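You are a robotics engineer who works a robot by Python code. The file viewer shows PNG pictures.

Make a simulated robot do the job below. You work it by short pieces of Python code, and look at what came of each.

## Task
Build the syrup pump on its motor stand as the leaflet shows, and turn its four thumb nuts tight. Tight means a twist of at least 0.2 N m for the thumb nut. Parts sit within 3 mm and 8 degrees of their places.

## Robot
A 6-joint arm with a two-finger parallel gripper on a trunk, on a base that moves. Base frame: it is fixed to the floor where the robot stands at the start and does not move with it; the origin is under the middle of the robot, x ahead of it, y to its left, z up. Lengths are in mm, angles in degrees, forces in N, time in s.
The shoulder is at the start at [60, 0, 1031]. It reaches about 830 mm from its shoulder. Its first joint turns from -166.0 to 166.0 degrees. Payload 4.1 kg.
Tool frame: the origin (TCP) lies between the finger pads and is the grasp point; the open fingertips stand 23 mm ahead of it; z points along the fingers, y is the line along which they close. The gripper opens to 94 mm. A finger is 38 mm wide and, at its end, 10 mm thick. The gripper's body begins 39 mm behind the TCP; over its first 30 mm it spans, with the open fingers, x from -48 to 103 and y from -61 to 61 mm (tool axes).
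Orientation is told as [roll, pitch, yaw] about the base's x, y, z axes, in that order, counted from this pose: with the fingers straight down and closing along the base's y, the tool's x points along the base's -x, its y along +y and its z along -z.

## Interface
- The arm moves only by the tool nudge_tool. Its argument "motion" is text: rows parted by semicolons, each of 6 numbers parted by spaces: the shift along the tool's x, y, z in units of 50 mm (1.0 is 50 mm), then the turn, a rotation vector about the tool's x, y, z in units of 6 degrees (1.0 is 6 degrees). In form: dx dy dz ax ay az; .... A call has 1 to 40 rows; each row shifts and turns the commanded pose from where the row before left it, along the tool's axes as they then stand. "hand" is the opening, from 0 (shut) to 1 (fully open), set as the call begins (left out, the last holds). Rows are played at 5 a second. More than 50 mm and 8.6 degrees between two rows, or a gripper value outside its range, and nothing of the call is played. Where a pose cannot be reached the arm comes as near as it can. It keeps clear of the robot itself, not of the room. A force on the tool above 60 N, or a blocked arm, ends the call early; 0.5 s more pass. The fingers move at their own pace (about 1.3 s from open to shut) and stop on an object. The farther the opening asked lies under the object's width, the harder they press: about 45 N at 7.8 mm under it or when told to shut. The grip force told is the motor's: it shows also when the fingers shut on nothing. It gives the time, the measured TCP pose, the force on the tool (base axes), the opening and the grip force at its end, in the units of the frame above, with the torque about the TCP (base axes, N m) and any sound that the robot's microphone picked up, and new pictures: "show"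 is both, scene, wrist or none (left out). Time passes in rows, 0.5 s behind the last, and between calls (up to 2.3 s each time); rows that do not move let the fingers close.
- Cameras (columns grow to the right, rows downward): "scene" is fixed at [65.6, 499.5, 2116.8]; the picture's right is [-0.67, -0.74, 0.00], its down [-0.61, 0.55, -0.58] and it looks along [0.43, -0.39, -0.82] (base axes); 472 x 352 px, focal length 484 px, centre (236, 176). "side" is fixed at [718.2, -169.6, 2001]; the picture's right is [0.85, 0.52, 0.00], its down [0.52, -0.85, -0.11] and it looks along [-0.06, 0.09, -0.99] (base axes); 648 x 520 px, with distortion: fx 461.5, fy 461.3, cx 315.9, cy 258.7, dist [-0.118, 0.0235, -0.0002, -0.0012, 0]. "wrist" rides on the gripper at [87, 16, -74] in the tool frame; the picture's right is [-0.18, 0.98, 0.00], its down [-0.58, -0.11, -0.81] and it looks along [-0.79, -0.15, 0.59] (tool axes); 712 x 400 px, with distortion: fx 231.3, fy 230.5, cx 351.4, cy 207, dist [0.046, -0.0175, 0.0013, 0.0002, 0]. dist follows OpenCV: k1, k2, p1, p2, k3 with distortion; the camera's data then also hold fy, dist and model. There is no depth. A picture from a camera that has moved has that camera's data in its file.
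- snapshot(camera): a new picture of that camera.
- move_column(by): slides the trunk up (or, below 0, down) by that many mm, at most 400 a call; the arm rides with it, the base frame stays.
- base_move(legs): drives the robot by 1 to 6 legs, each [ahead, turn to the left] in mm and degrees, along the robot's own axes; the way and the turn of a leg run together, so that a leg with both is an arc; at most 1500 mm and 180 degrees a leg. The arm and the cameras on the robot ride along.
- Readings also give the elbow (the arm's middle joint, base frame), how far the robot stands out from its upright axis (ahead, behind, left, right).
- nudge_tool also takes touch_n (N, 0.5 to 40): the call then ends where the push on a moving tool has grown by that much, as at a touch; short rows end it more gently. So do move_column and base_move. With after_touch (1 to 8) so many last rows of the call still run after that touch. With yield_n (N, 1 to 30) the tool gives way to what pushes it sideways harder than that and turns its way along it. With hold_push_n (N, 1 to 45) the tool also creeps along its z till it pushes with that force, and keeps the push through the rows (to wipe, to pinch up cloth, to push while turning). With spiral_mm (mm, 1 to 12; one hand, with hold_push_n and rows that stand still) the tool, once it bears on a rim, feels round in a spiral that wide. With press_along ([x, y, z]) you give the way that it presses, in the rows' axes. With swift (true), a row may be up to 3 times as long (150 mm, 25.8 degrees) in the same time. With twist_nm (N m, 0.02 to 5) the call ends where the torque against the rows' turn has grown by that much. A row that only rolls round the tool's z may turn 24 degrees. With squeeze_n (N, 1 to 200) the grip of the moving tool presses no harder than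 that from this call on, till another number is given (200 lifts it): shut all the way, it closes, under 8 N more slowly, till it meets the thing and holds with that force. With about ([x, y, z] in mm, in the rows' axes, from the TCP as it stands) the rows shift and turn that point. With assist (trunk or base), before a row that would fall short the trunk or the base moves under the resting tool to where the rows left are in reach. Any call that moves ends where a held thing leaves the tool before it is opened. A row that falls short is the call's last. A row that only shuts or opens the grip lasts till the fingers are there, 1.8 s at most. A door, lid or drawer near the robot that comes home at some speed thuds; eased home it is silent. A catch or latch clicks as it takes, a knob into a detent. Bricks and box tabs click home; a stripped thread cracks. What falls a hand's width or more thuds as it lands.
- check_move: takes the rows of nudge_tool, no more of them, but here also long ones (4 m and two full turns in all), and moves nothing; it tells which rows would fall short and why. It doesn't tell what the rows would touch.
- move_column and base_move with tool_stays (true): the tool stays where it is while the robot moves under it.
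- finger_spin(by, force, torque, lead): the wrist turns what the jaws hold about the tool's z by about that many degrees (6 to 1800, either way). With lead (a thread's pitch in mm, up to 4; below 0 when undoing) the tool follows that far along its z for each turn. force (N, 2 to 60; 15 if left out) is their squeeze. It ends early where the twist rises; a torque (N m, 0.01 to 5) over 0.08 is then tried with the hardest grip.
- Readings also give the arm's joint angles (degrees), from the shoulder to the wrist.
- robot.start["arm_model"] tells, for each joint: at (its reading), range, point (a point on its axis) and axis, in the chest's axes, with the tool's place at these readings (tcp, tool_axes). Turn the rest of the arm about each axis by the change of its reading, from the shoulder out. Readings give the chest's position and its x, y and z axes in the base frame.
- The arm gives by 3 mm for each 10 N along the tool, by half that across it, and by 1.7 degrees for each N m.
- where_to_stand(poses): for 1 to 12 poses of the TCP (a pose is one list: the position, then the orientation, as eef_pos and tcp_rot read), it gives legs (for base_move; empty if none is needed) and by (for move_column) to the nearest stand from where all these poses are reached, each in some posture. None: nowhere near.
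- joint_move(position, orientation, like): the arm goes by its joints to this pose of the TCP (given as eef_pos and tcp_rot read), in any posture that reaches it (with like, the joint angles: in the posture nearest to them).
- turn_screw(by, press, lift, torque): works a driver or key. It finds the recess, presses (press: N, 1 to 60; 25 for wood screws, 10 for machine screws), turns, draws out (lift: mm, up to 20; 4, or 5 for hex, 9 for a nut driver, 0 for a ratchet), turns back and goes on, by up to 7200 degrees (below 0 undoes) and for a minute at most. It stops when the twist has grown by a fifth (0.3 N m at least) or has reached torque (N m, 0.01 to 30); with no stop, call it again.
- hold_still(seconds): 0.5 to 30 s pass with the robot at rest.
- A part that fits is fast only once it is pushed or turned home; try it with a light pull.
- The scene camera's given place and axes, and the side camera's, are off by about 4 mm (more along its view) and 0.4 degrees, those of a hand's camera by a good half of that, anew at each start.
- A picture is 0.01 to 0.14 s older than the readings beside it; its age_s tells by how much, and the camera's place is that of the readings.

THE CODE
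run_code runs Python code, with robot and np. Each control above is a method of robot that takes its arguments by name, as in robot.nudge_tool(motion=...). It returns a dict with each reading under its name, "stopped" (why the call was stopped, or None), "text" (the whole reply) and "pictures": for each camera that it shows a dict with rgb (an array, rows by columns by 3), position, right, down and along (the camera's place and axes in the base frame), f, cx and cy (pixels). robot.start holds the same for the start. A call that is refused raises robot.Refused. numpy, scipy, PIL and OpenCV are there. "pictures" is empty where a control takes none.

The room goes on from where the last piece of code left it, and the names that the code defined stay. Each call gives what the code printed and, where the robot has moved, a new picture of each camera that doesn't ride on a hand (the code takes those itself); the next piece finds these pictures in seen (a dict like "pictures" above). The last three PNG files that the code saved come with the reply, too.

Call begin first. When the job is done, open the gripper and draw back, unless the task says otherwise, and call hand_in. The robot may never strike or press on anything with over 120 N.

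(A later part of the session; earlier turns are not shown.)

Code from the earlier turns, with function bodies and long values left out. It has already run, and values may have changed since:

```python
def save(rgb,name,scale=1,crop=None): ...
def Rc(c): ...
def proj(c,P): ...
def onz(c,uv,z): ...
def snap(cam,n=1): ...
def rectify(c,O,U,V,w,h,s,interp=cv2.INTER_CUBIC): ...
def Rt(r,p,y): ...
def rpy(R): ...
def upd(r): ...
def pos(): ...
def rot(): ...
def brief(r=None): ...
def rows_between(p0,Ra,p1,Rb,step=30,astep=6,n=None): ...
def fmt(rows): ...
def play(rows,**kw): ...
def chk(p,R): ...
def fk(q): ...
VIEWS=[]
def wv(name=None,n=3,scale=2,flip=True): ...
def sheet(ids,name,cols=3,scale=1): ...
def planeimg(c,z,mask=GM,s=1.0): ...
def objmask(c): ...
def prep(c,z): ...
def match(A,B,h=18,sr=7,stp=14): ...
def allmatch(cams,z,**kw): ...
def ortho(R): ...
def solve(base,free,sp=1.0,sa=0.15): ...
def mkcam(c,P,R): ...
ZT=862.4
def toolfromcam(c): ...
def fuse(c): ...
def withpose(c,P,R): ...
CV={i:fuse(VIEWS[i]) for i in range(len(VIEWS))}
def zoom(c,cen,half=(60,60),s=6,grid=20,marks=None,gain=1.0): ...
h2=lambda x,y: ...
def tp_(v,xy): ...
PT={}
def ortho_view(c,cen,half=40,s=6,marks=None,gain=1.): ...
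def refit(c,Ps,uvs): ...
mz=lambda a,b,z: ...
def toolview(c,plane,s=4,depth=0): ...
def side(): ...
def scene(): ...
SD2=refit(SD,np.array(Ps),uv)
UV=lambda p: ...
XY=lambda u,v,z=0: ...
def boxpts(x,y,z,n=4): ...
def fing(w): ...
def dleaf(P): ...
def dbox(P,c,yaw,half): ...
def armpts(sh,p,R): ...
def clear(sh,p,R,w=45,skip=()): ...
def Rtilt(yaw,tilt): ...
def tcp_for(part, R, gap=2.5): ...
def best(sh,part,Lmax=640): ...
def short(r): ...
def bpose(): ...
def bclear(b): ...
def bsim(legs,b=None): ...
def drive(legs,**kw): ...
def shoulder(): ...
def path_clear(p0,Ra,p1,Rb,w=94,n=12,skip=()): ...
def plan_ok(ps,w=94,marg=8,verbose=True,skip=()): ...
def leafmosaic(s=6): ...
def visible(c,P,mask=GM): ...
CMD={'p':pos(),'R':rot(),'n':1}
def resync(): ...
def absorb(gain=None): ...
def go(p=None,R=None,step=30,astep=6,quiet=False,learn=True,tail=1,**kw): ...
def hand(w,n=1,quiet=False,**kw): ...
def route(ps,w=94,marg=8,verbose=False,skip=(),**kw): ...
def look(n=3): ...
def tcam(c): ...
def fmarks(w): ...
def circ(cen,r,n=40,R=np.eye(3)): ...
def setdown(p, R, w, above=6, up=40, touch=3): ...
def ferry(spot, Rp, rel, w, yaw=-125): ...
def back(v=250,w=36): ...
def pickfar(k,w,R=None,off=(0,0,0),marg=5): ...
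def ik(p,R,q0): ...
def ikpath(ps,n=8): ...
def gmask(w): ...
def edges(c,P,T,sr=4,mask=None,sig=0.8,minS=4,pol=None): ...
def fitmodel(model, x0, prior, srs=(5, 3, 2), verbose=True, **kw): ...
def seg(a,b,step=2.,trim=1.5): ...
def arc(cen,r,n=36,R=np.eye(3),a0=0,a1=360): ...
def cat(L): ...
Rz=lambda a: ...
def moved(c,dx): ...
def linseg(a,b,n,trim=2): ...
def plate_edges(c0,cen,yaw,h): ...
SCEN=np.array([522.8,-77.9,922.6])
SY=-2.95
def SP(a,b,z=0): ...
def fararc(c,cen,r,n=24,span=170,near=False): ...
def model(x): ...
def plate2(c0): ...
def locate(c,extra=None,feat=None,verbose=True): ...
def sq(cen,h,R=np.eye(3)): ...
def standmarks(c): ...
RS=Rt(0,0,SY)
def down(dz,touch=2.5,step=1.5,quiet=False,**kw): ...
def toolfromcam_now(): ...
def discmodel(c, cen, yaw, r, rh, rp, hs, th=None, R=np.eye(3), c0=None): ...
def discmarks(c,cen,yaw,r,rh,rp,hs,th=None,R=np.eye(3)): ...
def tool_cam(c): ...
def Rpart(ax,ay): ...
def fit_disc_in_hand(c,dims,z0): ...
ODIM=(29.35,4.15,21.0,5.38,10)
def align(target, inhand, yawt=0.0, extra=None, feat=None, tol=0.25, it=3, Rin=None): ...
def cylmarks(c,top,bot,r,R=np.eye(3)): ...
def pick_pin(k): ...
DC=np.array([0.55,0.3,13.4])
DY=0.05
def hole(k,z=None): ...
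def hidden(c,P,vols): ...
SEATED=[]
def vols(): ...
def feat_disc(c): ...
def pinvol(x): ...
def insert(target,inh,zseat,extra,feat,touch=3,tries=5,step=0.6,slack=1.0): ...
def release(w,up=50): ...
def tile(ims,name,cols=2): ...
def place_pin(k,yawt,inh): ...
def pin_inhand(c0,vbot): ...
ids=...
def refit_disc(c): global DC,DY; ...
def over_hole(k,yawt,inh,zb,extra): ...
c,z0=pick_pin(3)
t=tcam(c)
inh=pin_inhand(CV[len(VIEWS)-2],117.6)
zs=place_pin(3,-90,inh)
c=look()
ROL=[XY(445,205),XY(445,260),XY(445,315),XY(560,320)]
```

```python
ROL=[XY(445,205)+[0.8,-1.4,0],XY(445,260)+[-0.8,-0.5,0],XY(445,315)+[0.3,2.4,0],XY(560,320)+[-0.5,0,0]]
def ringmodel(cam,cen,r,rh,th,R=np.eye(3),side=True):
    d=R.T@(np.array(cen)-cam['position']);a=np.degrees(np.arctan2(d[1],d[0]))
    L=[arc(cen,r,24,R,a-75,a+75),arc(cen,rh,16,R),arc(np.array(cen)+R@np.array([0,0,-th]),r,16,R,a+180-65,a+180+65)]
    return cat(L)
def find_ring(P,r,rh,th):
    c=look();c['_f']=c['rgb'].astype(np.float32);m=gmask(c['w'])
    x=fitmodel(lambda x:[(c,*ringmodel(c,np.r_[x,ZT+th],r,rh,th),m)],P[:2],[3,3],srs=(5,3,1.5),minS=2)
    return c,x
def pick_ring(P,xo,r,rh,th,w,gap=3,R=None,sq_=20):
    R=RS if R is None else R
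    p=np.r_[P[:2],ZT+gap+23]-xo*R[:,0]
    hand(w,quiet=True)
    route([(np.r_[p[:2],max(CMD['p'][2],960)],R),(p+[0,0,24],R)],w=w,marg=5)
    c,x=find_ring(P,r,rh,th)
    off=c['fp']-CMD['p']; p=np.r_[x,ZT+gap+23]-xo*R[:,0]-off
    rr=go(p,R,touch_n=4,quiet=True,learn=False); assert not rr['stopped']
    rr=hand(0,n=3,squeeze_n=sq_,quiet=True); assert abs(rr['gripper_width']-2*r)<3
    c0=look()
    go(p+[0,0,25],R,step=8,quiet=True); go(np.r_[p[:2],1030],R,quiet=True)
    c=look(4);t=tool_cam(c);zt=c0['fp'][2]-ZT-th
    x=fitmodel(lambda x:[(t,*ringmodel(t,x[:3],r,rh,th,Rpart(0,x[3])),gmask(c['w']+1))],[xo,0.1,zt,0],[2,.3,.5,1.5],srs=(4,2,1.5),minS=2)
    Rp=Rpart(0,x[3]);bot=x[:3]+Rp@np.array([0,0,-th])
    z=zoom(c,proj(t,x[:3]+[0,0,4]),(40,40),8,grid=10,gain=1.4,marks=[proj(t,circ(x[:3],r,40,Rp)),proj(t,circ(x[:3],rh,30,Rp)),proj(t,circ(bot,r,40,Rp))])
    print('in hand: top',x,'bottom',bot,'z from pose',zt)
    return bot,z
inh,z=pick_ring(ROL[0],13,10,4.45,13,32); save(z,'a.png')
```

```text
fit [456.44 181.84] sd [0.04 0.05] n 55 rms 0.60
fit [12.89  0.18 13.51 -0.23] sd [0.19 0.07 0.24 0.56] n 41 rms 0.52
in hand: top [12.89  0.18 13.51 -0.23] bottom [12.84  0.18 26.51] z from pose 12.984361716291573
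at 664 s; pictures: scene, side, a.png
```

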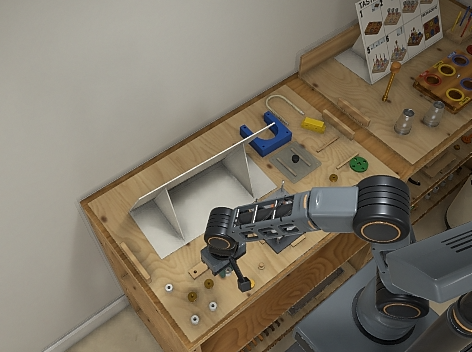

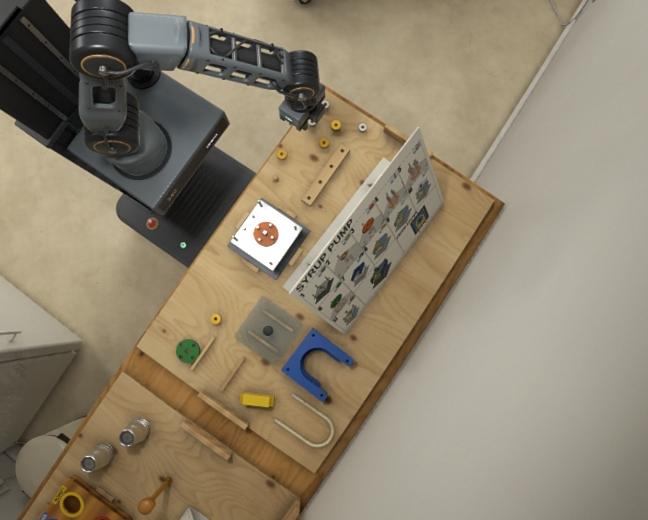

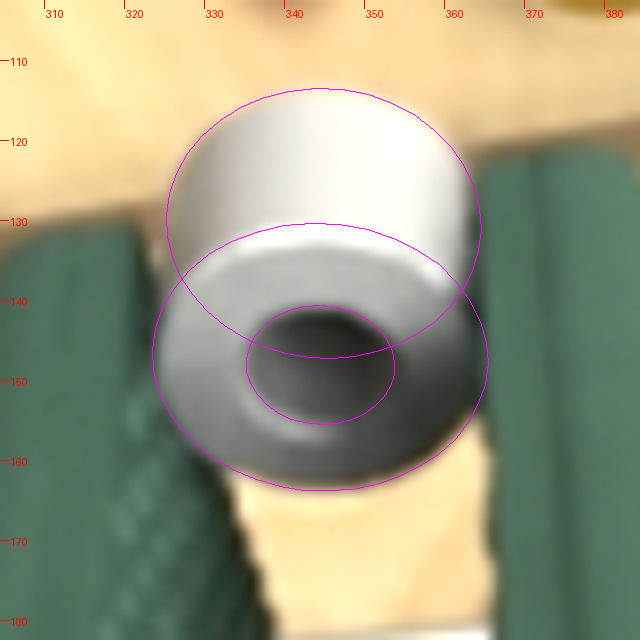

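```python
iov=[i for i in range(len(VIEWS)) if 'cp' in VIEWS[i] and np.linalg.norm(VIEWS[i]['cp']-SP(0,0,105))<2][-1]
cov=locate(CV[iov])
PTOP={k:Rz(SY).T@(onz(cov,uv,SCEN[2]+34.5)-SCEN) for k,uv in {2:(343.5,73.7),3:(319.7,111.7),1:(382.7,101.7),0:(355.1,133.1)}.items()};print(PTOP)
def ringvol(x,r=10.8): return [np.vstack([circ((x,0,z),r) for z in (12,27.5)])]
def place_roller(k,yawt,inh):
    global DC
    R=Rt(0,0,SY+yawt);h=(PTOP[k][:2]+(np.array([.2,.2])+(Rz(90*k)@[21.,0,0])[:2]))/2
    p=SP(h[0],h[1],34.5+3)-R@np.array(inh);ex=ringvol(inh[0])
    route([(np.r_[p[:2],1030],R)],w=30,marg=5)
    go(p+[0,0,10],R,step=10,quiet=True);go(p,R,step=4,quiet=True)
    c=align(h,inh,yawt,ex,None,tol=0.6,it=2)
    z=zoom(c,(350,120),(70,60),5,gain=1.2,marks=[proj(c,circ(SP(*PTOP[j]),3)) for j in range(4)])
    c,ok=insert(h,inh,13.5,ex,None,touch=3,step=0.8,slack=1.2)
    assert ok
    release(28); SEATED.append((k,10.3,27))
    c=look(); z1=zoom(c,(350,100),(70,60),5,gain=1.2)
    go(np.r_[CMD['p'][:2],1030],quiet=True)
    return [z,z1]
zs=place_roller(0,0,inh); tile(zs,'a.png')
```

```text
fit [ 0.08  0.24  0.   -0.02  0.01 -0.04] sd [0.35 0.32 0.2  0.08 0.08 0.06] n 152 rms 0.81
tip in stand frame [-0.17  0.63 82.41] rpy [-0.15 -0.11 -0.13] vis-cmd [-0.24  0.54  0.15]
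{2: array([-20.83,   0.77,  34.5 ]), 3: array([ -0.09, -20.27,  34.5 ]), 1: array([ 0.72, 22.25, 34.5 ]), 0: array([21.16,  0.39, 34.5 ])}
tip in stand frame [33.55  0.33 40.29] rpy [-0.09  0.05  0.38] vis-cmd [-0.42  0.09 -0.6 ]
  part at [20.71  0.42 36.79] err [ 0.47 -0.13] rot err [ 0.08 -0.05 -0.38]
down TOUCH  z 962.0 tip over plate 16.4 F [0.3, 0.2, 0.5] M [0.04, -0.01, -0.01] w 18.8 []
tip in stand frame [33.98  0.63 17.3 ] rpy [-0.1  -0.01  0.38] vis-cmd [0.   0.36 0.92]
  part at [21.14  0.72 13.78] err [ 0.04 -0.42] meanF [-0.41, -0.32, 0.68]
at 681 s; pictures: scene, side, a.png
```

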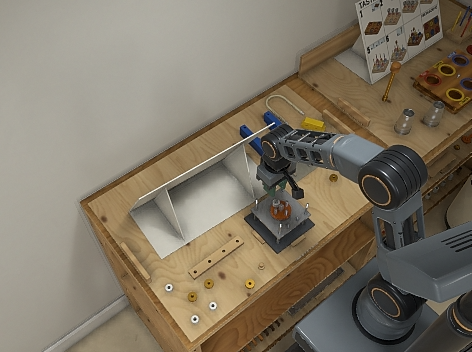

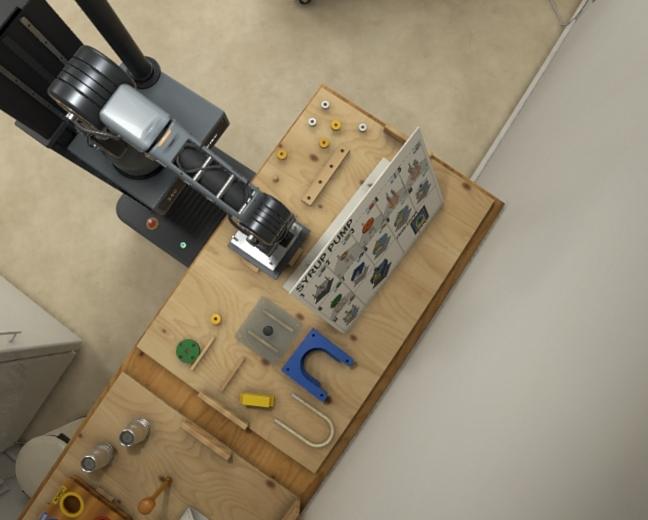

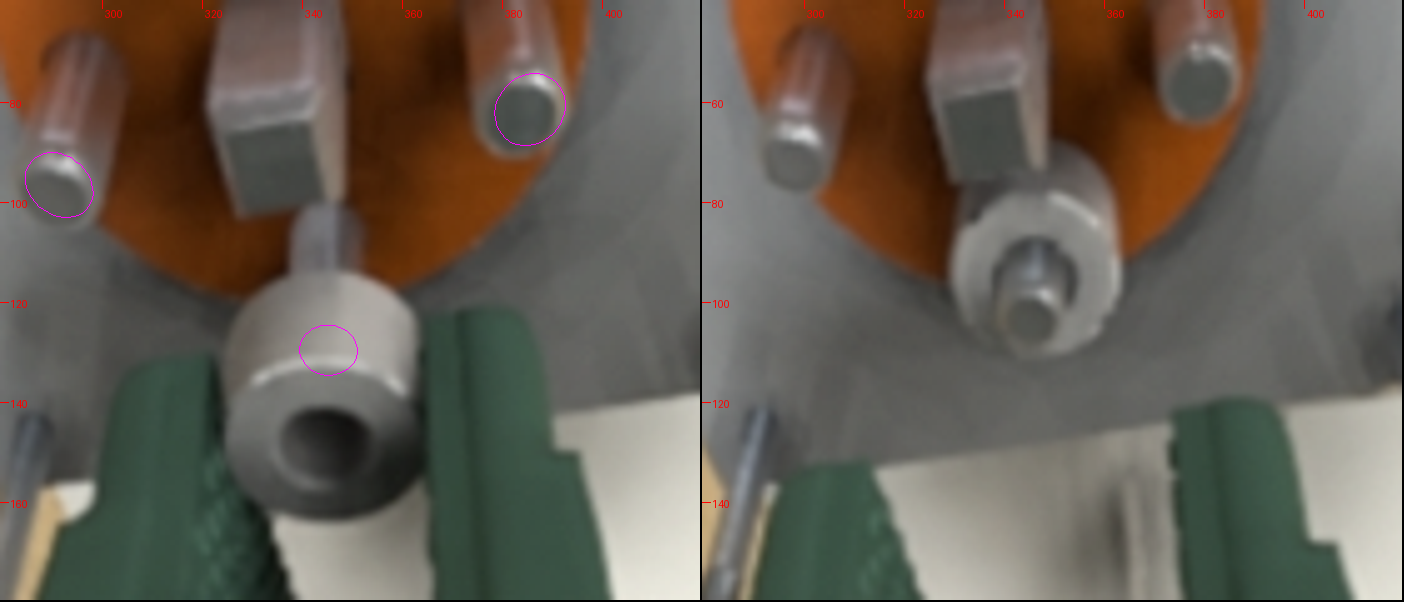

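```python
inh,za=pick_ring(ROL[1],13,10,4.45,13,32); zs=[za]+place_roller(1,90,inh)
go(None,RS,quiet=True)
inh,za=pick_ring(ROL[2],13,10,4.45,13,32); zs+=[za]+place_roller(3,-90,inh)
go(None,RS,quiet=True)
tile(zs,'a.png',3)
```

```text
fit [456.69 236.92] sd [0.05 0.06] n 56 rms 0.79
fit [11.78  0.18 13.7   0.06] sd [0.22 0.07 0.27 0.6 ] n 40 rms 0.67
in hand: top [11.78  0.18 13.7   0.06] bottom [11.79  0.18 26.7 ] z from pose 13.267361004443615
tip in stand frame [ 1.45 33.81 41.7 ] rpy [ 0.13 -0.18 89.77] vis-cmd [ 0.59 -0.04  0.51]
  part at [ 1.22 22.02 37.97] err [-0.76 -0.3 ] rot err [-0.19 -0.12  0.23]
tip in stand frame [ 0.8  33.18 40.64] rpy [ 0.12 -0.14 89.82] vis-cmd [ 0.68 -0.36 -0.56]
  part at [ 0.58 21.4  36.91] err [-0.12  0.33] rot err [-0.15 -0.11  0.18]
down TOUCH  z 963.4 tip over plate 17.8 F [0.7, 0.4, 0.1] M [-0.02, 0.0, 0.01] w 19.4 []
tip in stand frame [ 0.66 33.45 18.45] rpy [ 0.12 -0.24 89.68] vis-cmd [ 0.54 -0.11  0.68]
  part at [ 0.4  21.68 14.7 ] err [0.06 0.05] meanF [0.31, -0.11, 0.46]
fit [459.67 295.03] sd [0.05 0.06] n 56 rms 0.79
fit [12.42  0.19 15.83 -0.45] sd [0.21 0.08 0.26 0.61] n 41 rms 0.61
in hand: top [12.42  0.19 15.83 -0.45] bottom [12.32  0.19 28.83] z from pose 15.46529866673393
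tip in stand frame [ -2.67 -33.68  43.54] rpy [ -0.26  -0.09 -90.3 ] vis-cmd [-2.29 -0.48  0.11]
  part at [ -2.44 -21.37  37.69] err [2.49 0.83] rot err [ 0.08 -0.26  0.3 ]
tip in stand frame [ -0.22 -32.32  43.44] rpy [  0.2    0.42 -89.7 ] vis-cmd [-2.43 -0.1   0.04]
  part at [ -0.07 -19.96  37.7 ] err [ 0.13 -0.58] rot err [-0.41  0.22 -0.3 ]
down TOUCH  z 966.2 tip over plate 20.6 F [0.4, 0.0, 0.4] M [0.02, 0.03, -0.01] w 19.2 []
tip in stand frame [  0.76 -32.68  20.34] rpy [  0.25   0.42 -89.77] vis-cmd [-1.49 -0.51 -0.25]
  part at [  0.93 -20.32  14.6 ] err [-0.87 -0.22] meanF [0.09, -0.79, 1.19]
at 751 s; pictures: scene, side, a.png
```

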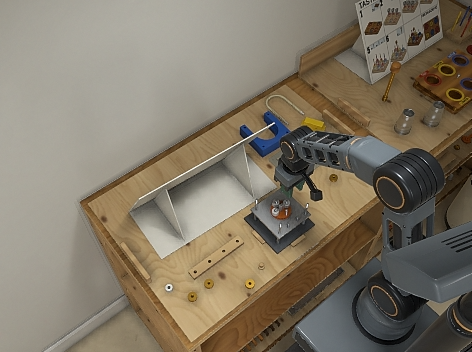

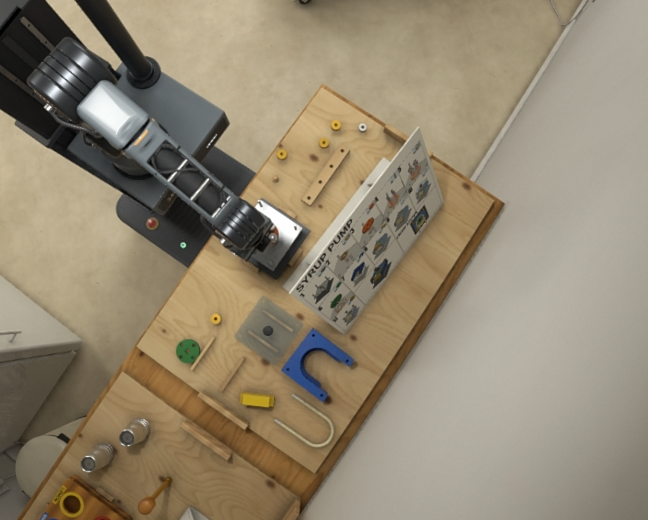

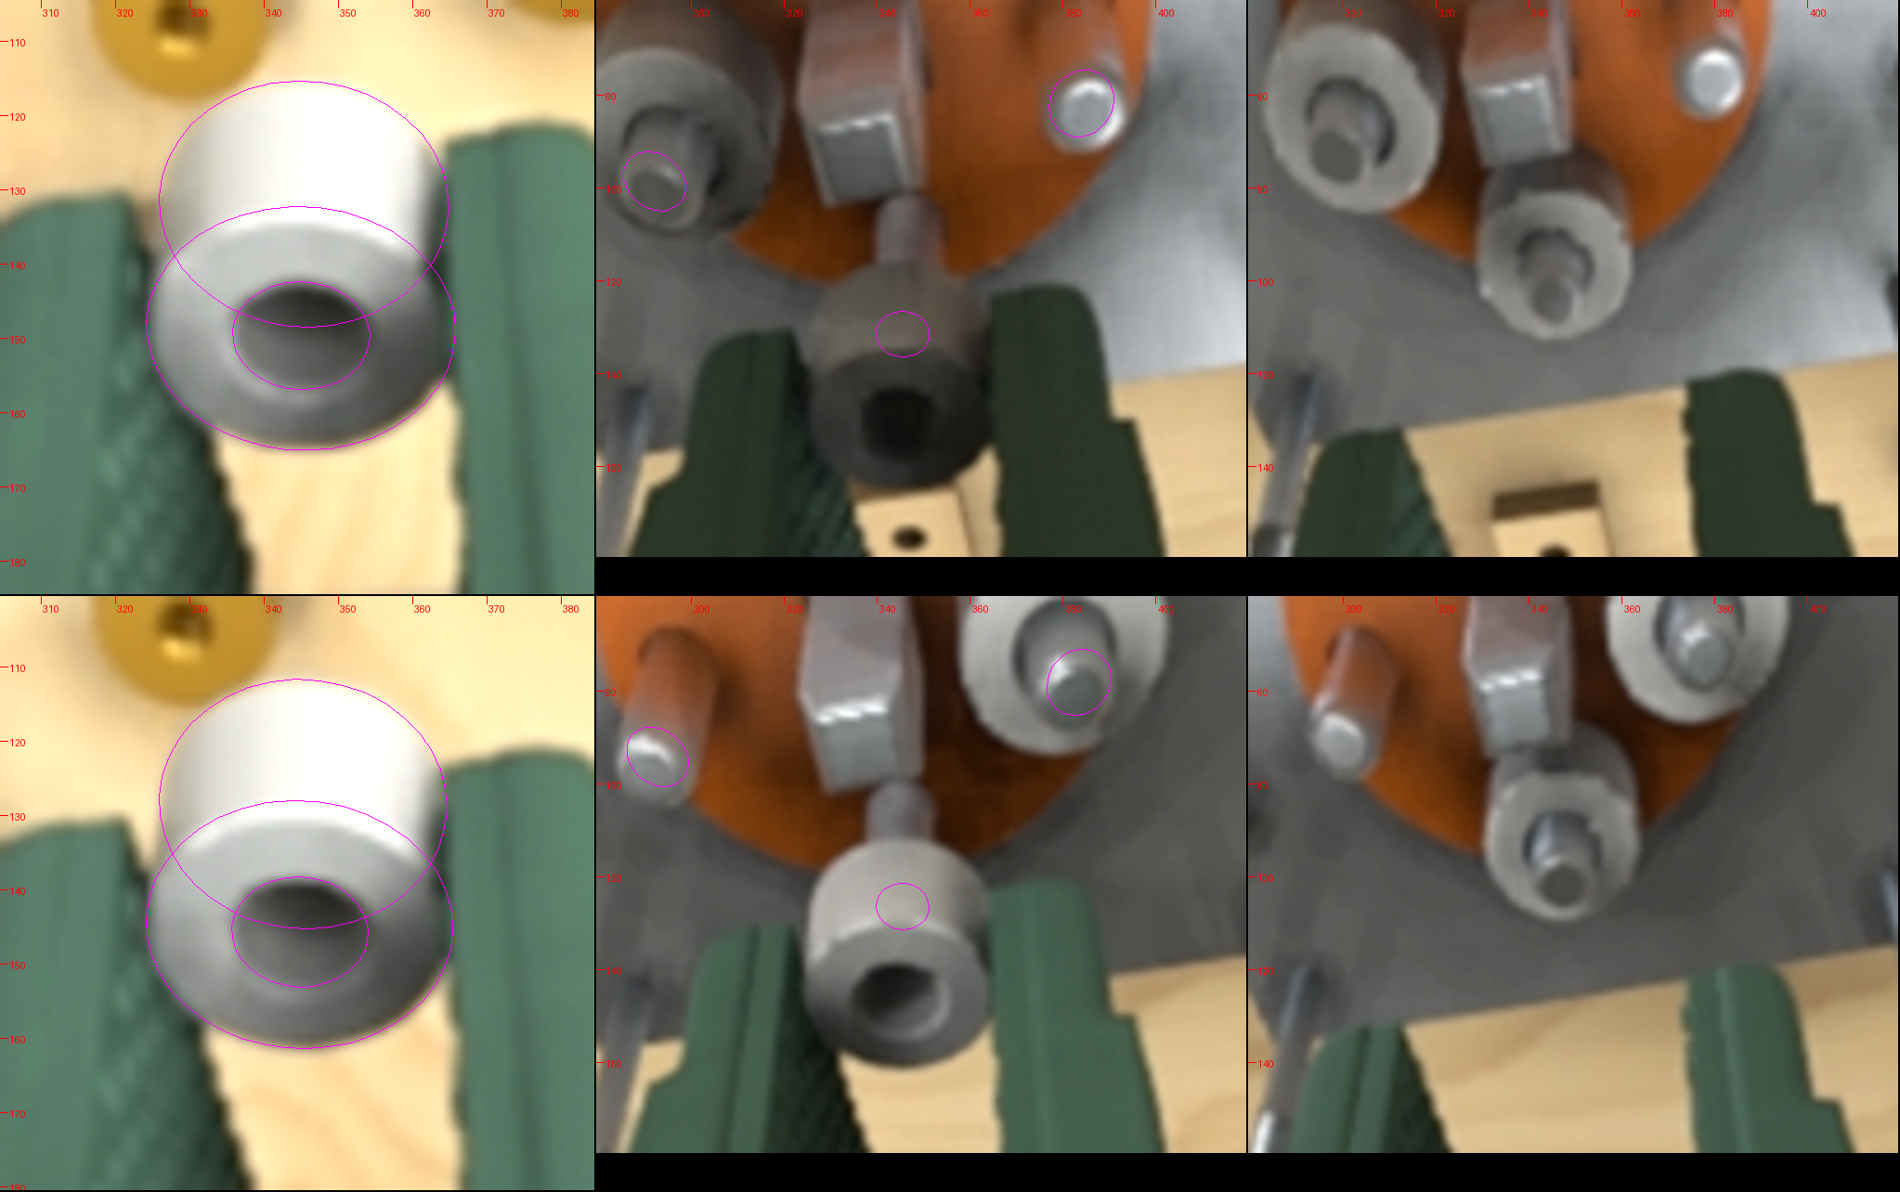

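```python
go(XY(500,150,1030),RS,quiet=True)
inh,za=pick_ring(ROL[3],-12.5,10,4.45,13,32,gap=3.5)
route([(XY(500,150,1030),RS)],w=30)
zs=[za]+place_roller(2,0,inh)
go(SP(0,0,100),RS,quiet=True); hand(76,quiet=True); cov=locate(look(4))
tile(zs+[zoom(cov,(350,95),(55,55),8,gain=1.2,grid=10)],'a.png',2)
```

```text
fit [574.8  292.62] sd [0.07 0.07] n 56 rms 0.69
fit [-14.     0.26  15.17   0.72] sd [0.31 0.11 0.32 0.66] n 34 rms 0.52
in hand: top [-14.     0.26  15.17   0.72] bottom [-13.83   0.26  28.17] z from pose 14.942330683549812
tip in stand frame [-37.13  -0.37  42.43] rpy [-0.01 -0.11  0.02] vis-cmd [-2.19 -0.32 -0.07]
  part at [-23.28  -0.11  37.28] err [2.47 0.6 ] rot err [ 0.01  0.11 -0.02]
tip in stand frame [-33.64   0.5   42.22] rpy [-0.04 -0.07  0.05] vis-cmd [-1.14 -0.09 -0.28]
  part at [-19.8    0.77  37.07] err [-1.02 -0.28] rot err [ 0.04  0.07 -0.05]
down TOUCH  z 964.3 tip over plate 18.7 F [-0.1, -0.3, 0.6] M [-0.03, -0.01, -0.03] w 18.9 []
tip in stand frame [-33.08   0.26  19.31] rpy [-0.05 -0.03  0.01] vis-cmd [-0.57 -0.35  0.57]
  part at [-19.24   0.52  14.15] err [-1.58 -0.03] meanF [-0.24, -0.11, 0.16]
fit [-0.08 -0.36 -0.65 -0.   -0.04 -0.01] sd [0.34 0.3  0.19 0.08 0.08 0.06] n 163 rms 0.81
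tip in stand frame [-0.35  0.44 76.35] rpy [-0.08 -0.07 -0.04] vis-cmd [-0.33  0.51 -0.73]
at 785 s; pictures: scene, side, a.png
```

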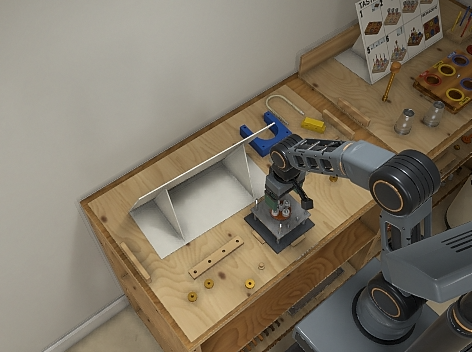

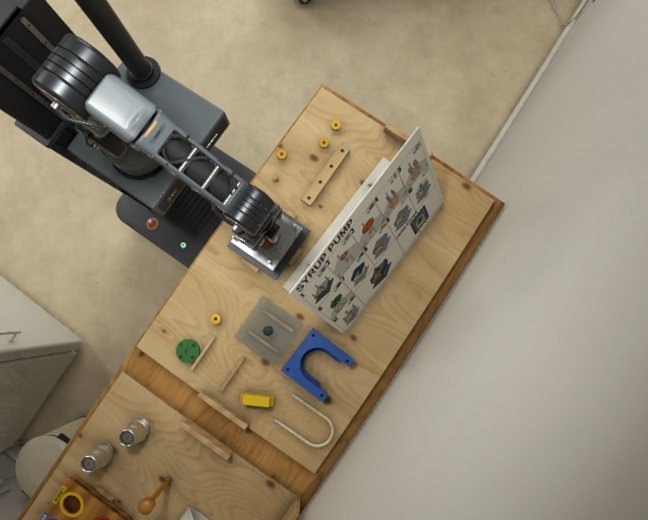

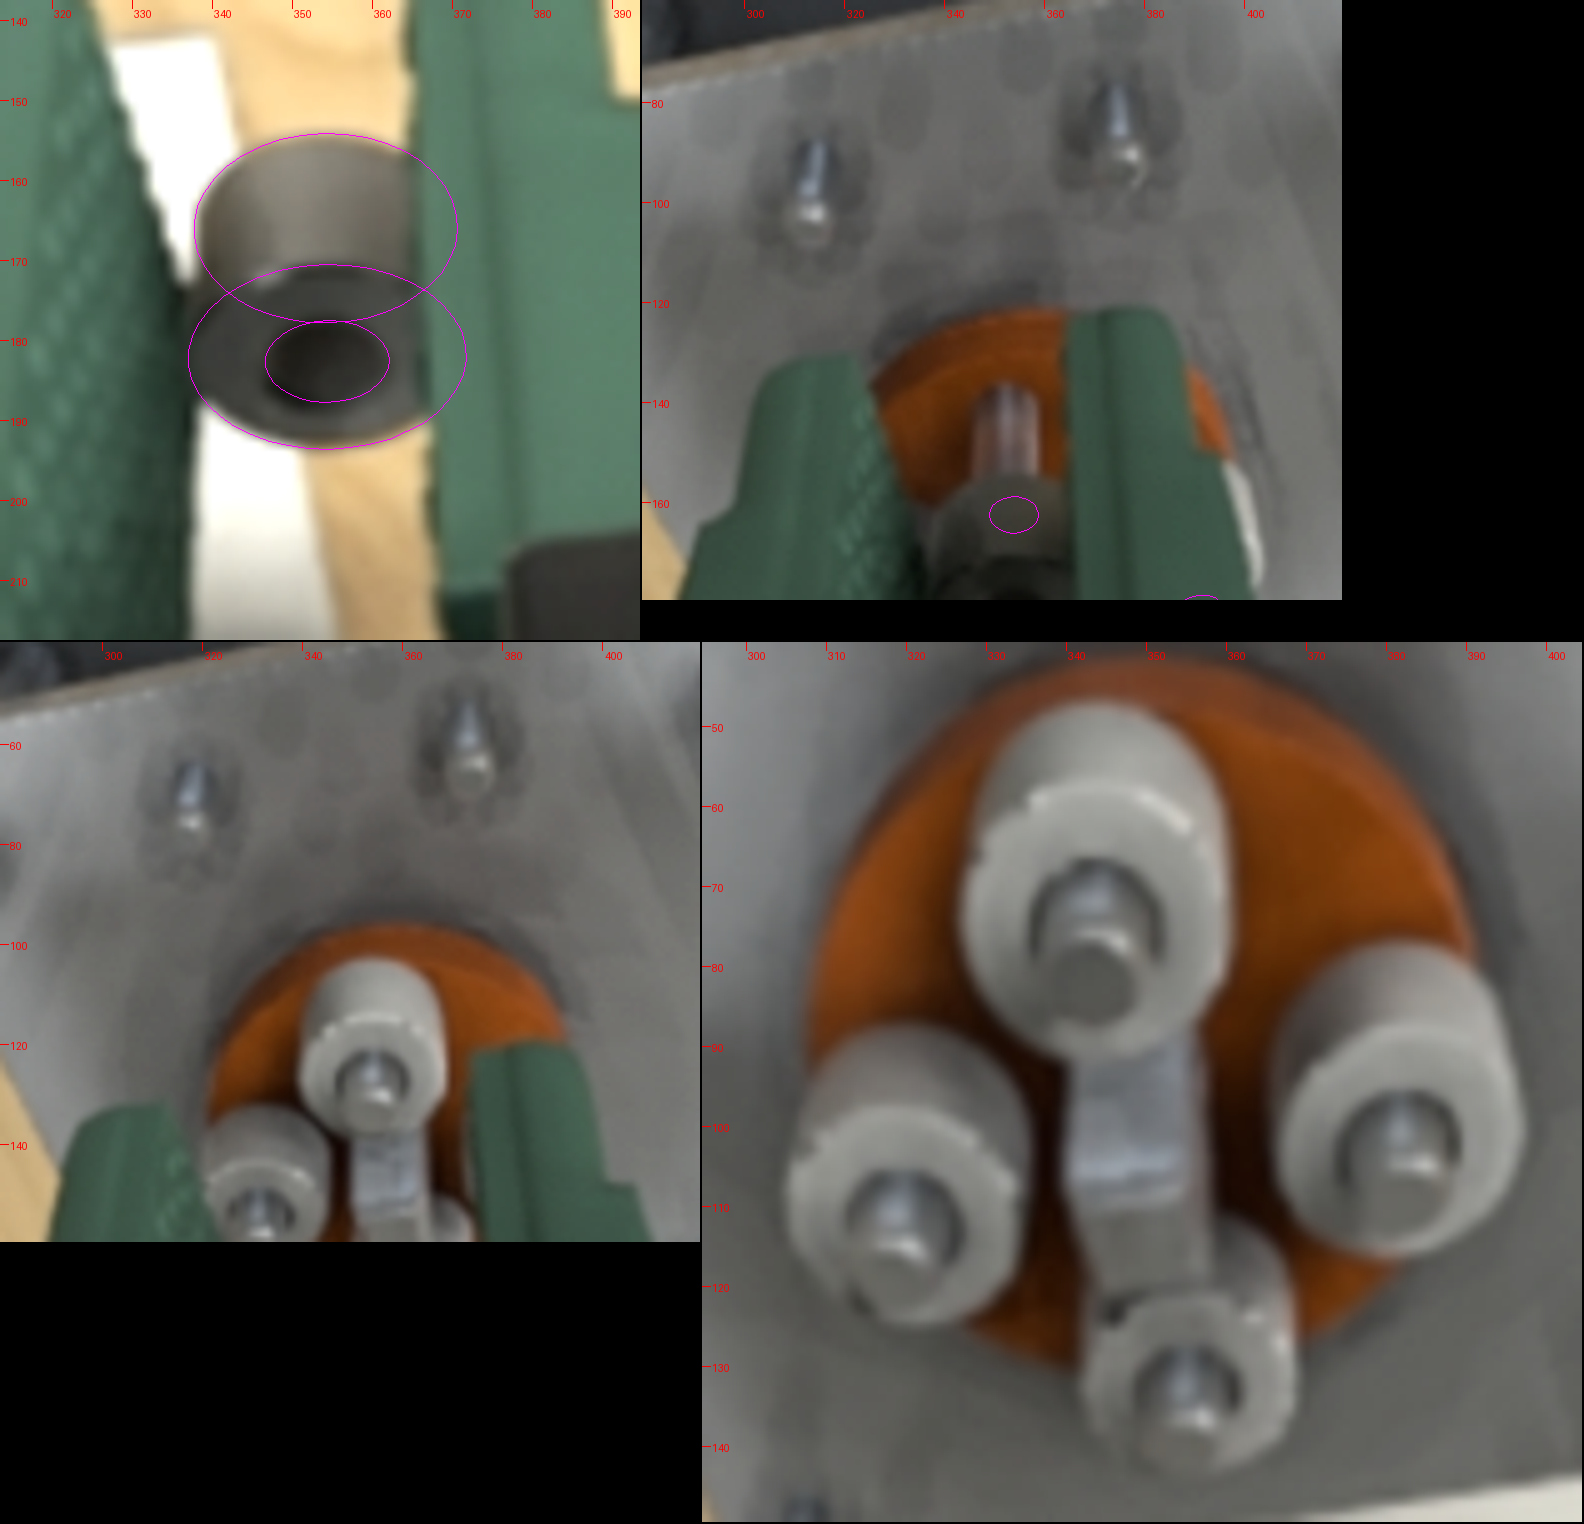

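```python
PTOP={k:Rz(SY).T@(onz(cov,uv,SCEN[2]+35)-SCEN) for k,uv in {2:(343.2,82.3),3:(318.3,119.5),1:(381.8,109.5),0:(354.6,139.8)}.items()};print(PTOP)
GR=np.array([500.6,-420,868.4]);RG=Rt(0,0,-4)
route([(np.r_[GR[:2],1025],RG),(np.r_[GR[:2],922],RG)],w=76)
c=look();c['_f']=c['rgb'].astype(np.float32)
x=fitmodel(lambda x:[(c,*discmodel(c,x[:3],*x[3:]),gmask(76))],np.r_[GR,-16,29.35,4.5,21,5.4,6],[2,2,1.5,3,.2,1,.1,1,2],srs=(4,2,1.5),minS=2)
xg=x.copy();print(c['fp']-CMD['p'])
save(zoom(c,(352,125),(100,80),6,marks=discmarks(c,x[:3],*x[3:]),gain=1.4),'a.png')
```

```text
{2: array([-19.37,   0.2 ,  35.  ]), 3: array([  1.14, -21.27,  35.  ]), 1: array([ 1.74, 20.96, 35.  ]), 0: array([21.75, -0.27, 35.  ])}
fit [ 501.16 -418.7   870.5   -16.42   29.35    4.4    21.05    5.43    7.88] sd [0.34 0.09 0.49 0.13 0.12 0.04 0.08 0.06 0.24] n 138 rms 0.41
[-2.02 -0.17  0.3 ]
at 790 s; pictures: scene, side, a.png
```

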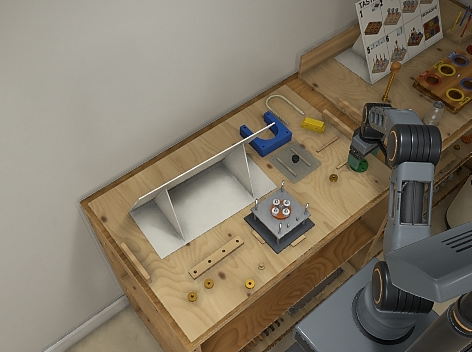

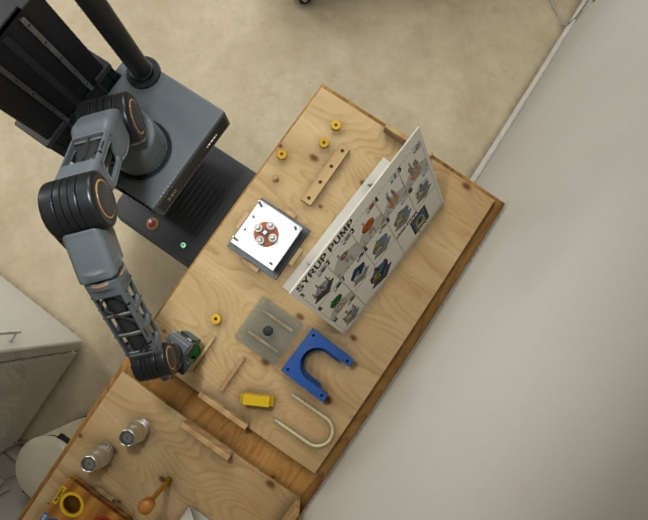

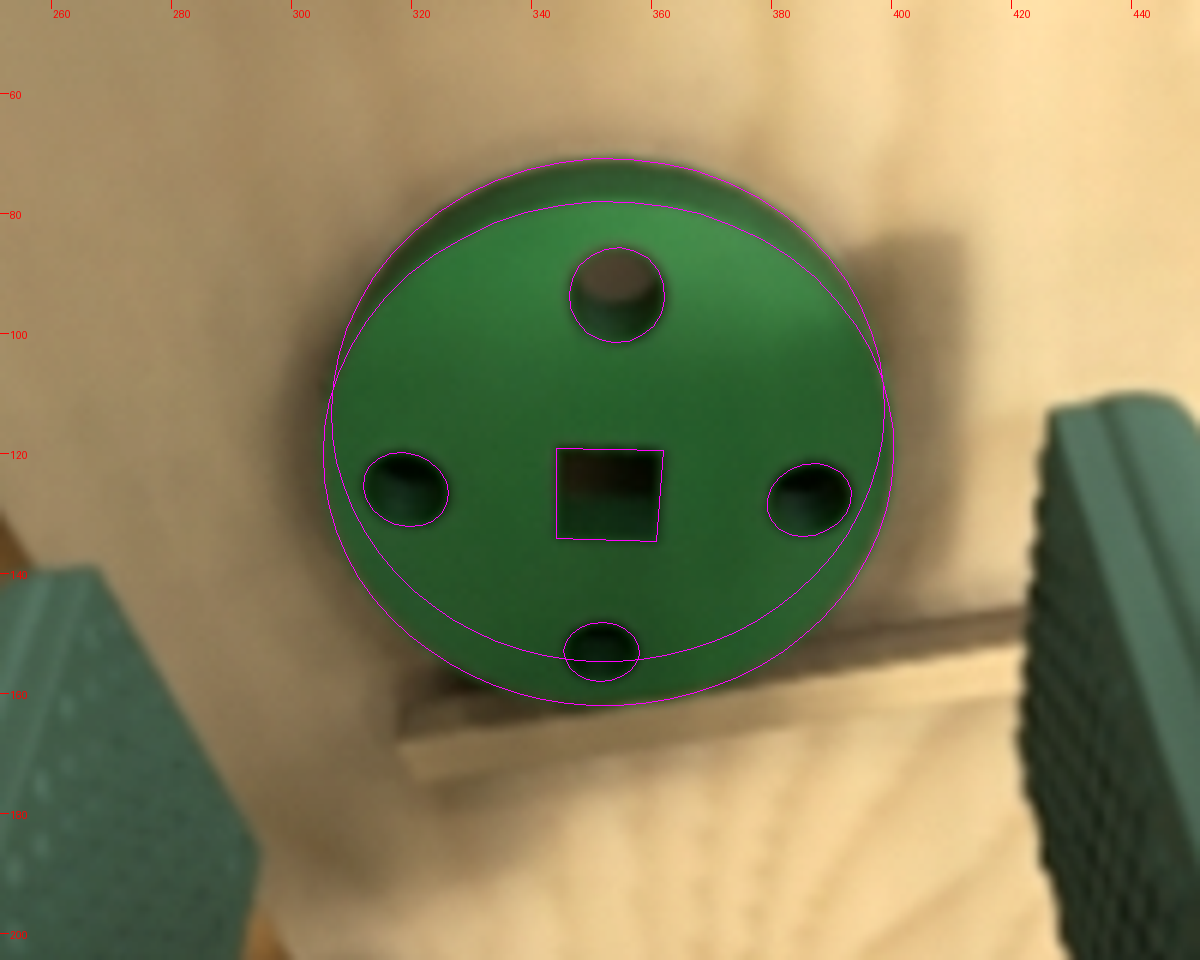

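```python
off=c['fp']-CMD['p']; p=np.r_[xg[:2],ZT+25]-off*0.7
hand(70,quiet=True)
go(p+[0,0,14],RG,quiet=True,learn=False); r=go(p,RG,touch_n=4,learn=False); assert not r['stopped']
hand(0,n=3,squeeze_n=25)
go(p+[-1,0,12],RG,step=3,quiet=True); go(p+[0,0,140],RG,quiet=True)
c=look(4)
GDIM=(29.35,4.4,21.05,5.43,8)
def fit_disc_in_hand(c,dims,z0,yaw0=0):
    t=tool_cam(c);m=gmask(c['w']+1)
    x=fitmodel(lambda x:[(t,*discmodel(t,x[:3],x[3],*dims,R=Rpart(x[4],x[5])),m)],[0,0,z0,yaw0,0,0],[2,1,2,3,1,1],srs=(4,2,1.5),minS=2)
    return x,zoom(c,(352,150),(80,66),6,marks=discmarks(t,x[:3],x[3],*dims,R=Rpart(x[4],x[5])),gain=1.3)
xh,z=fit_disc_in_hand(c,GDIM,17,-12.4); save(z,'a.png')
```

```text
t 792.5 pos [501.5, -418.8, 886.1] rot [0.0, -0.3, -4.5] F [-0.7, -0.2, 0.4] M [-0.01, 0.02, 0.0] w 69.7 g 0.0 | stop: None ["joints allow a turn about the tool's z of: [210.0, -130.0]"]
t 794.1 pos [501.2, -418.6, 886.1] rot [0.2, -0.1, -4.5] F [0.6, -0.4, 0.5] M [-0.03, -0.05, -0.02] w 57.8 g 21.6 | stop: None ['mean force: [0.05, -0.16, 0.24]', "joints allow a turn about the tool's z of: [210.0, -130.0]"]
fit [ -0.97   0.1   17.14 -12.    -0.06  -0.08] sd [0.14 0.05 0.19 0.17 0.19 0.23] n 129 rms 0.62
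at 797 s; pictures: scene, side, a.png
```

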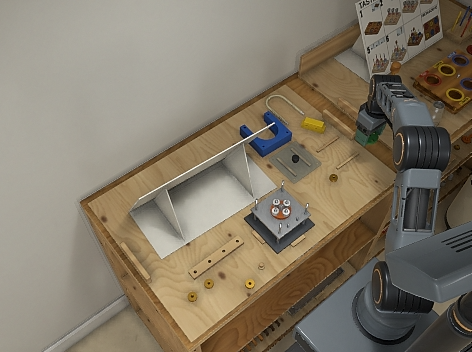

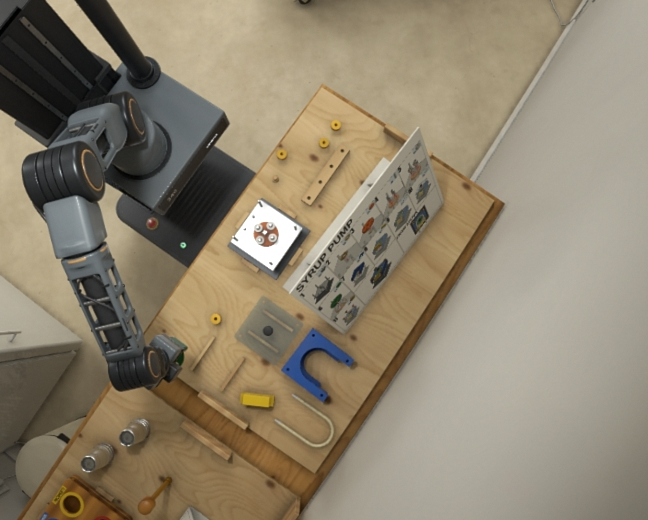

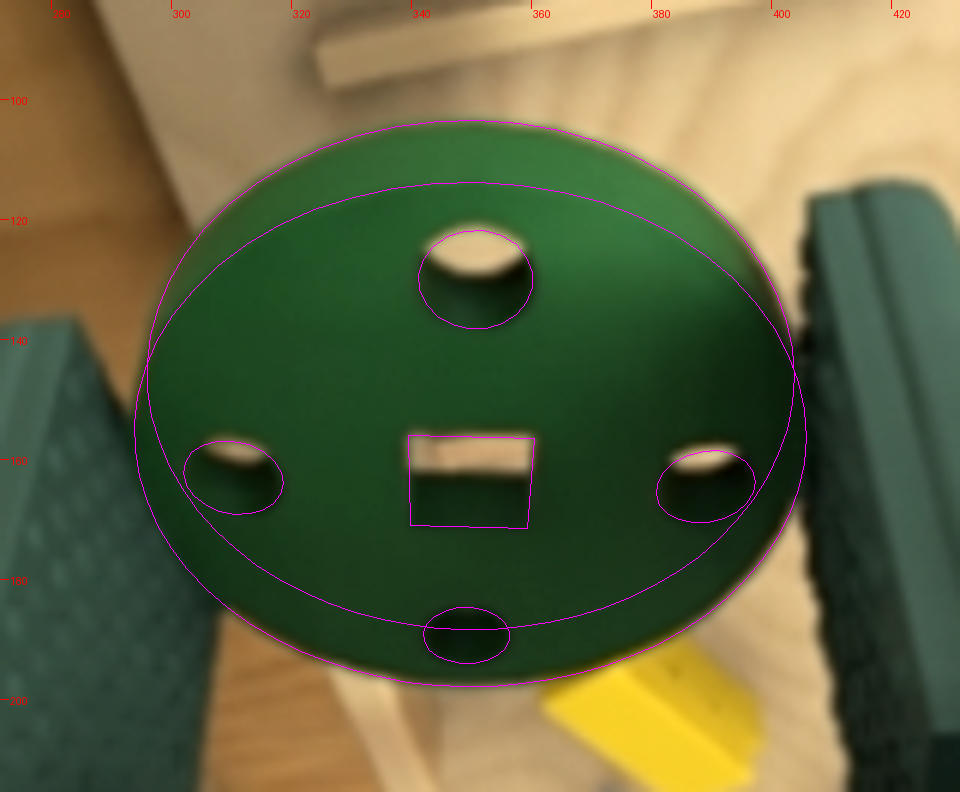

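```python
inh=(xh[0],xh[1],xh[2]+8);R=Rt(0,0,SY+11.5);tg=(0.45,0.1)
p=SP(*tg,37.7+3)-R@np.array(inh)
route([(np.r_[p[:2],1030],R)],w=60,marg=5); go(p+[0,0,10],R,step=10,quiet=True); go(p,R,step=4,quiet=True)
ex=[np.vstack([circ((-1,0,16),31),circ((-1,0,26),31)])]
c=align(tg,inh,11.5,ex,None,tol=0.45,it=3)
c,ok=insert(tg,inh,27,ex,None,touch=3,tries=2,step=0.6,slack=1.3)
print(ok); x2,z=fit_disc_in_hand(c,GDIM,17,-12); save(zoom(c,(352,150),(80,66),7,gain=1.8),'a.png')
```

```text
tip in stand frame [ 0.81 -1.26 41.62] rpy [-0.16  0.07 11.3 ] vis-cmd [ 0.94 -0.95 -1.11]
  part at [ 1.74 -0.97 39.48] err [-1.29  1.07] rot err [ 0.17 -0.05  0.2 ]
tip in stand frame [-1.7   0.18 42.39] rpy [-0.13  0.11 11.27] vis-cmd [-0.26 -0.53 -0.34]
  part at [-0.78  0.47 40.25] err [ 1.23 -0.37] rot err [ 0.15 -0.09  0.23]
tip in stand frame [-0.23 -0.76 42.28] rpy [-0.13  0.07 11.31] vis-cmd [-0.06 -1.12 -0.45]
  part at [ 0.69 -0.47 40.14] err [-0.24  0.57] rot err [ 0.14 -0.05  0.19]
down TOUCH  z 975.0 tip over plate 29.4 F [-0.1, -0.1, -0.4] M [-0.02, 0.01, 0.03] w 57.8 []
tip in stand frame [-0.19 -0.5  29.35] rpy [-0.18  0.06 11.3 ] vis-cmd [-0.01 -0.84 -0.09]
  part at [ 0.74 -0.21 27.21] err [-0.29  0.31] meanF [-0.22, 0.25, 0.8]
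True
fit [ -0.5    0.27  16.49 -10.32   0.02   0.92] sd [0.16 0.06 0.21 0.24 0.19 0.24] n 91 rms 0.65
at 811 s; pictures: scene, side, a.png
```

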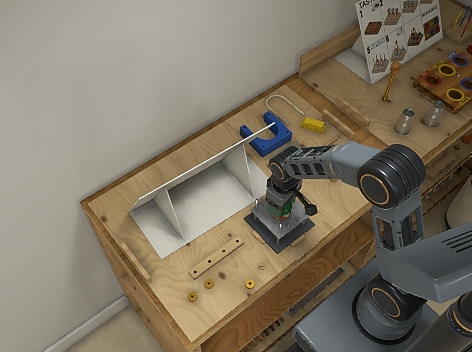

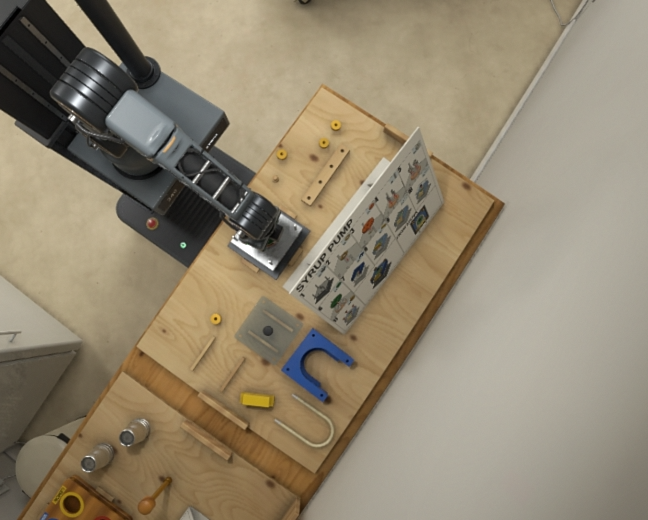

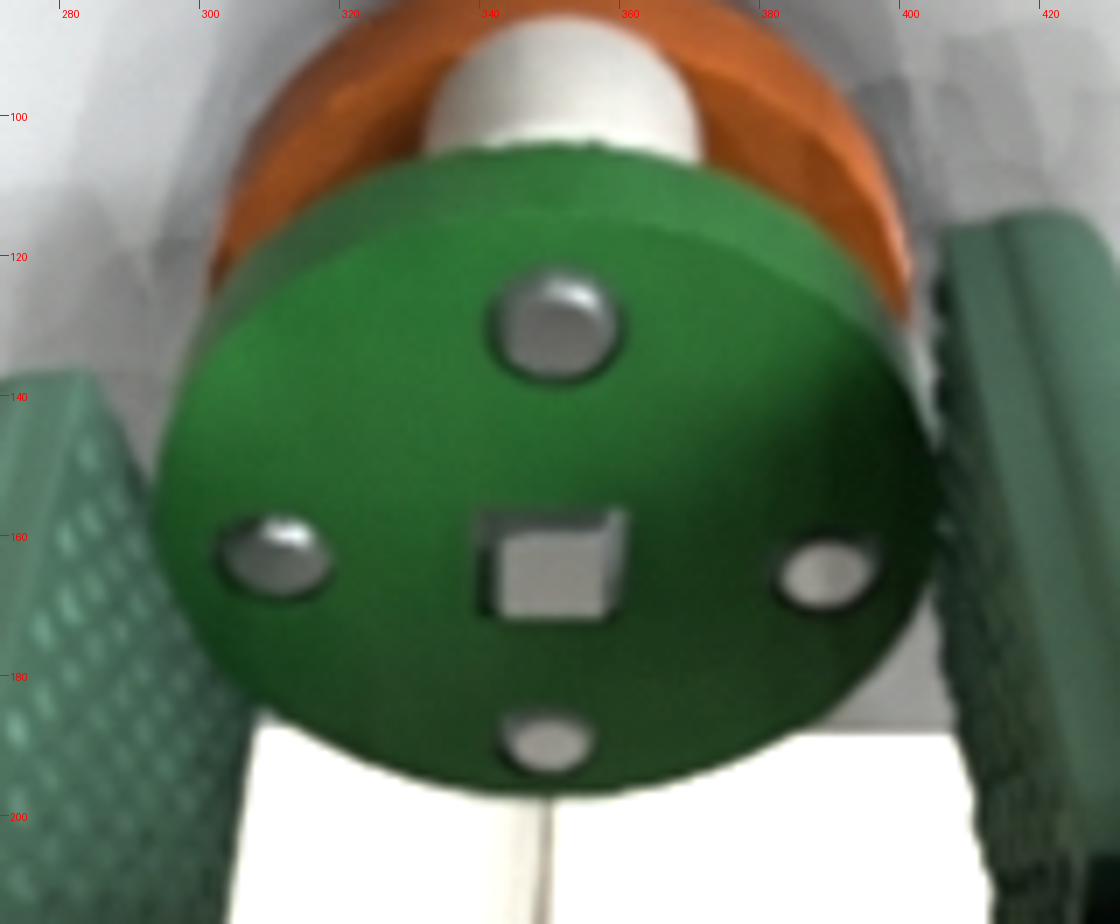

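```python
release(70,up=50); go(SP(0,0,100),RS,quiet=True)
c=locate(look(4))
x=fitmodel(lambda x:[(c,*cat([fararc(c,x[:3],29.35,40,170),fararc(c,x[:3]-[0,0,8],29.35,24,100,True)]),gmask(70))],SP(0.4,0,35),[1,1,1],srs=(3,2,1.5),minS=2);print(Rz(SY).T@(x-SCEN))
save(zoom(c,(352,105),(150,105),4,gain=1.2),'a.png')
c25=fuse(VIEWS[25]);print('cabinet',UV(onz(c25,h2(710,362),0)),UV(onz(c25,h2(330,388),0)),UV(onz(SD2,(82,342),900)),'bin',UV(onz(c25,h2(797,408),0)))
```

```text
fit [-0.23 -0.25  0.12  0.01 -0.06  0.02] sd [0.34 0.3  0.18 0.08 0.08 0.06] n 159 rms 0.71
tip in stand frame [-0.41 -1.08 76.61] rpy [-0.14 -0.03  0.16] vis-cmd [-0.6  -0.97 -0.25]
fit [523.28 -78.43 957.83] sd [0.1  0.06 0.16] n 60 rms 0.52
[ 0.51 -0.51 35.23]
cabinet (-34.2, -842.3) (-1414.8, -880.5) (299.3, -522.2) bin (254.9, -1028.6)
at 815 s; pictures: scene, side, a.png
```

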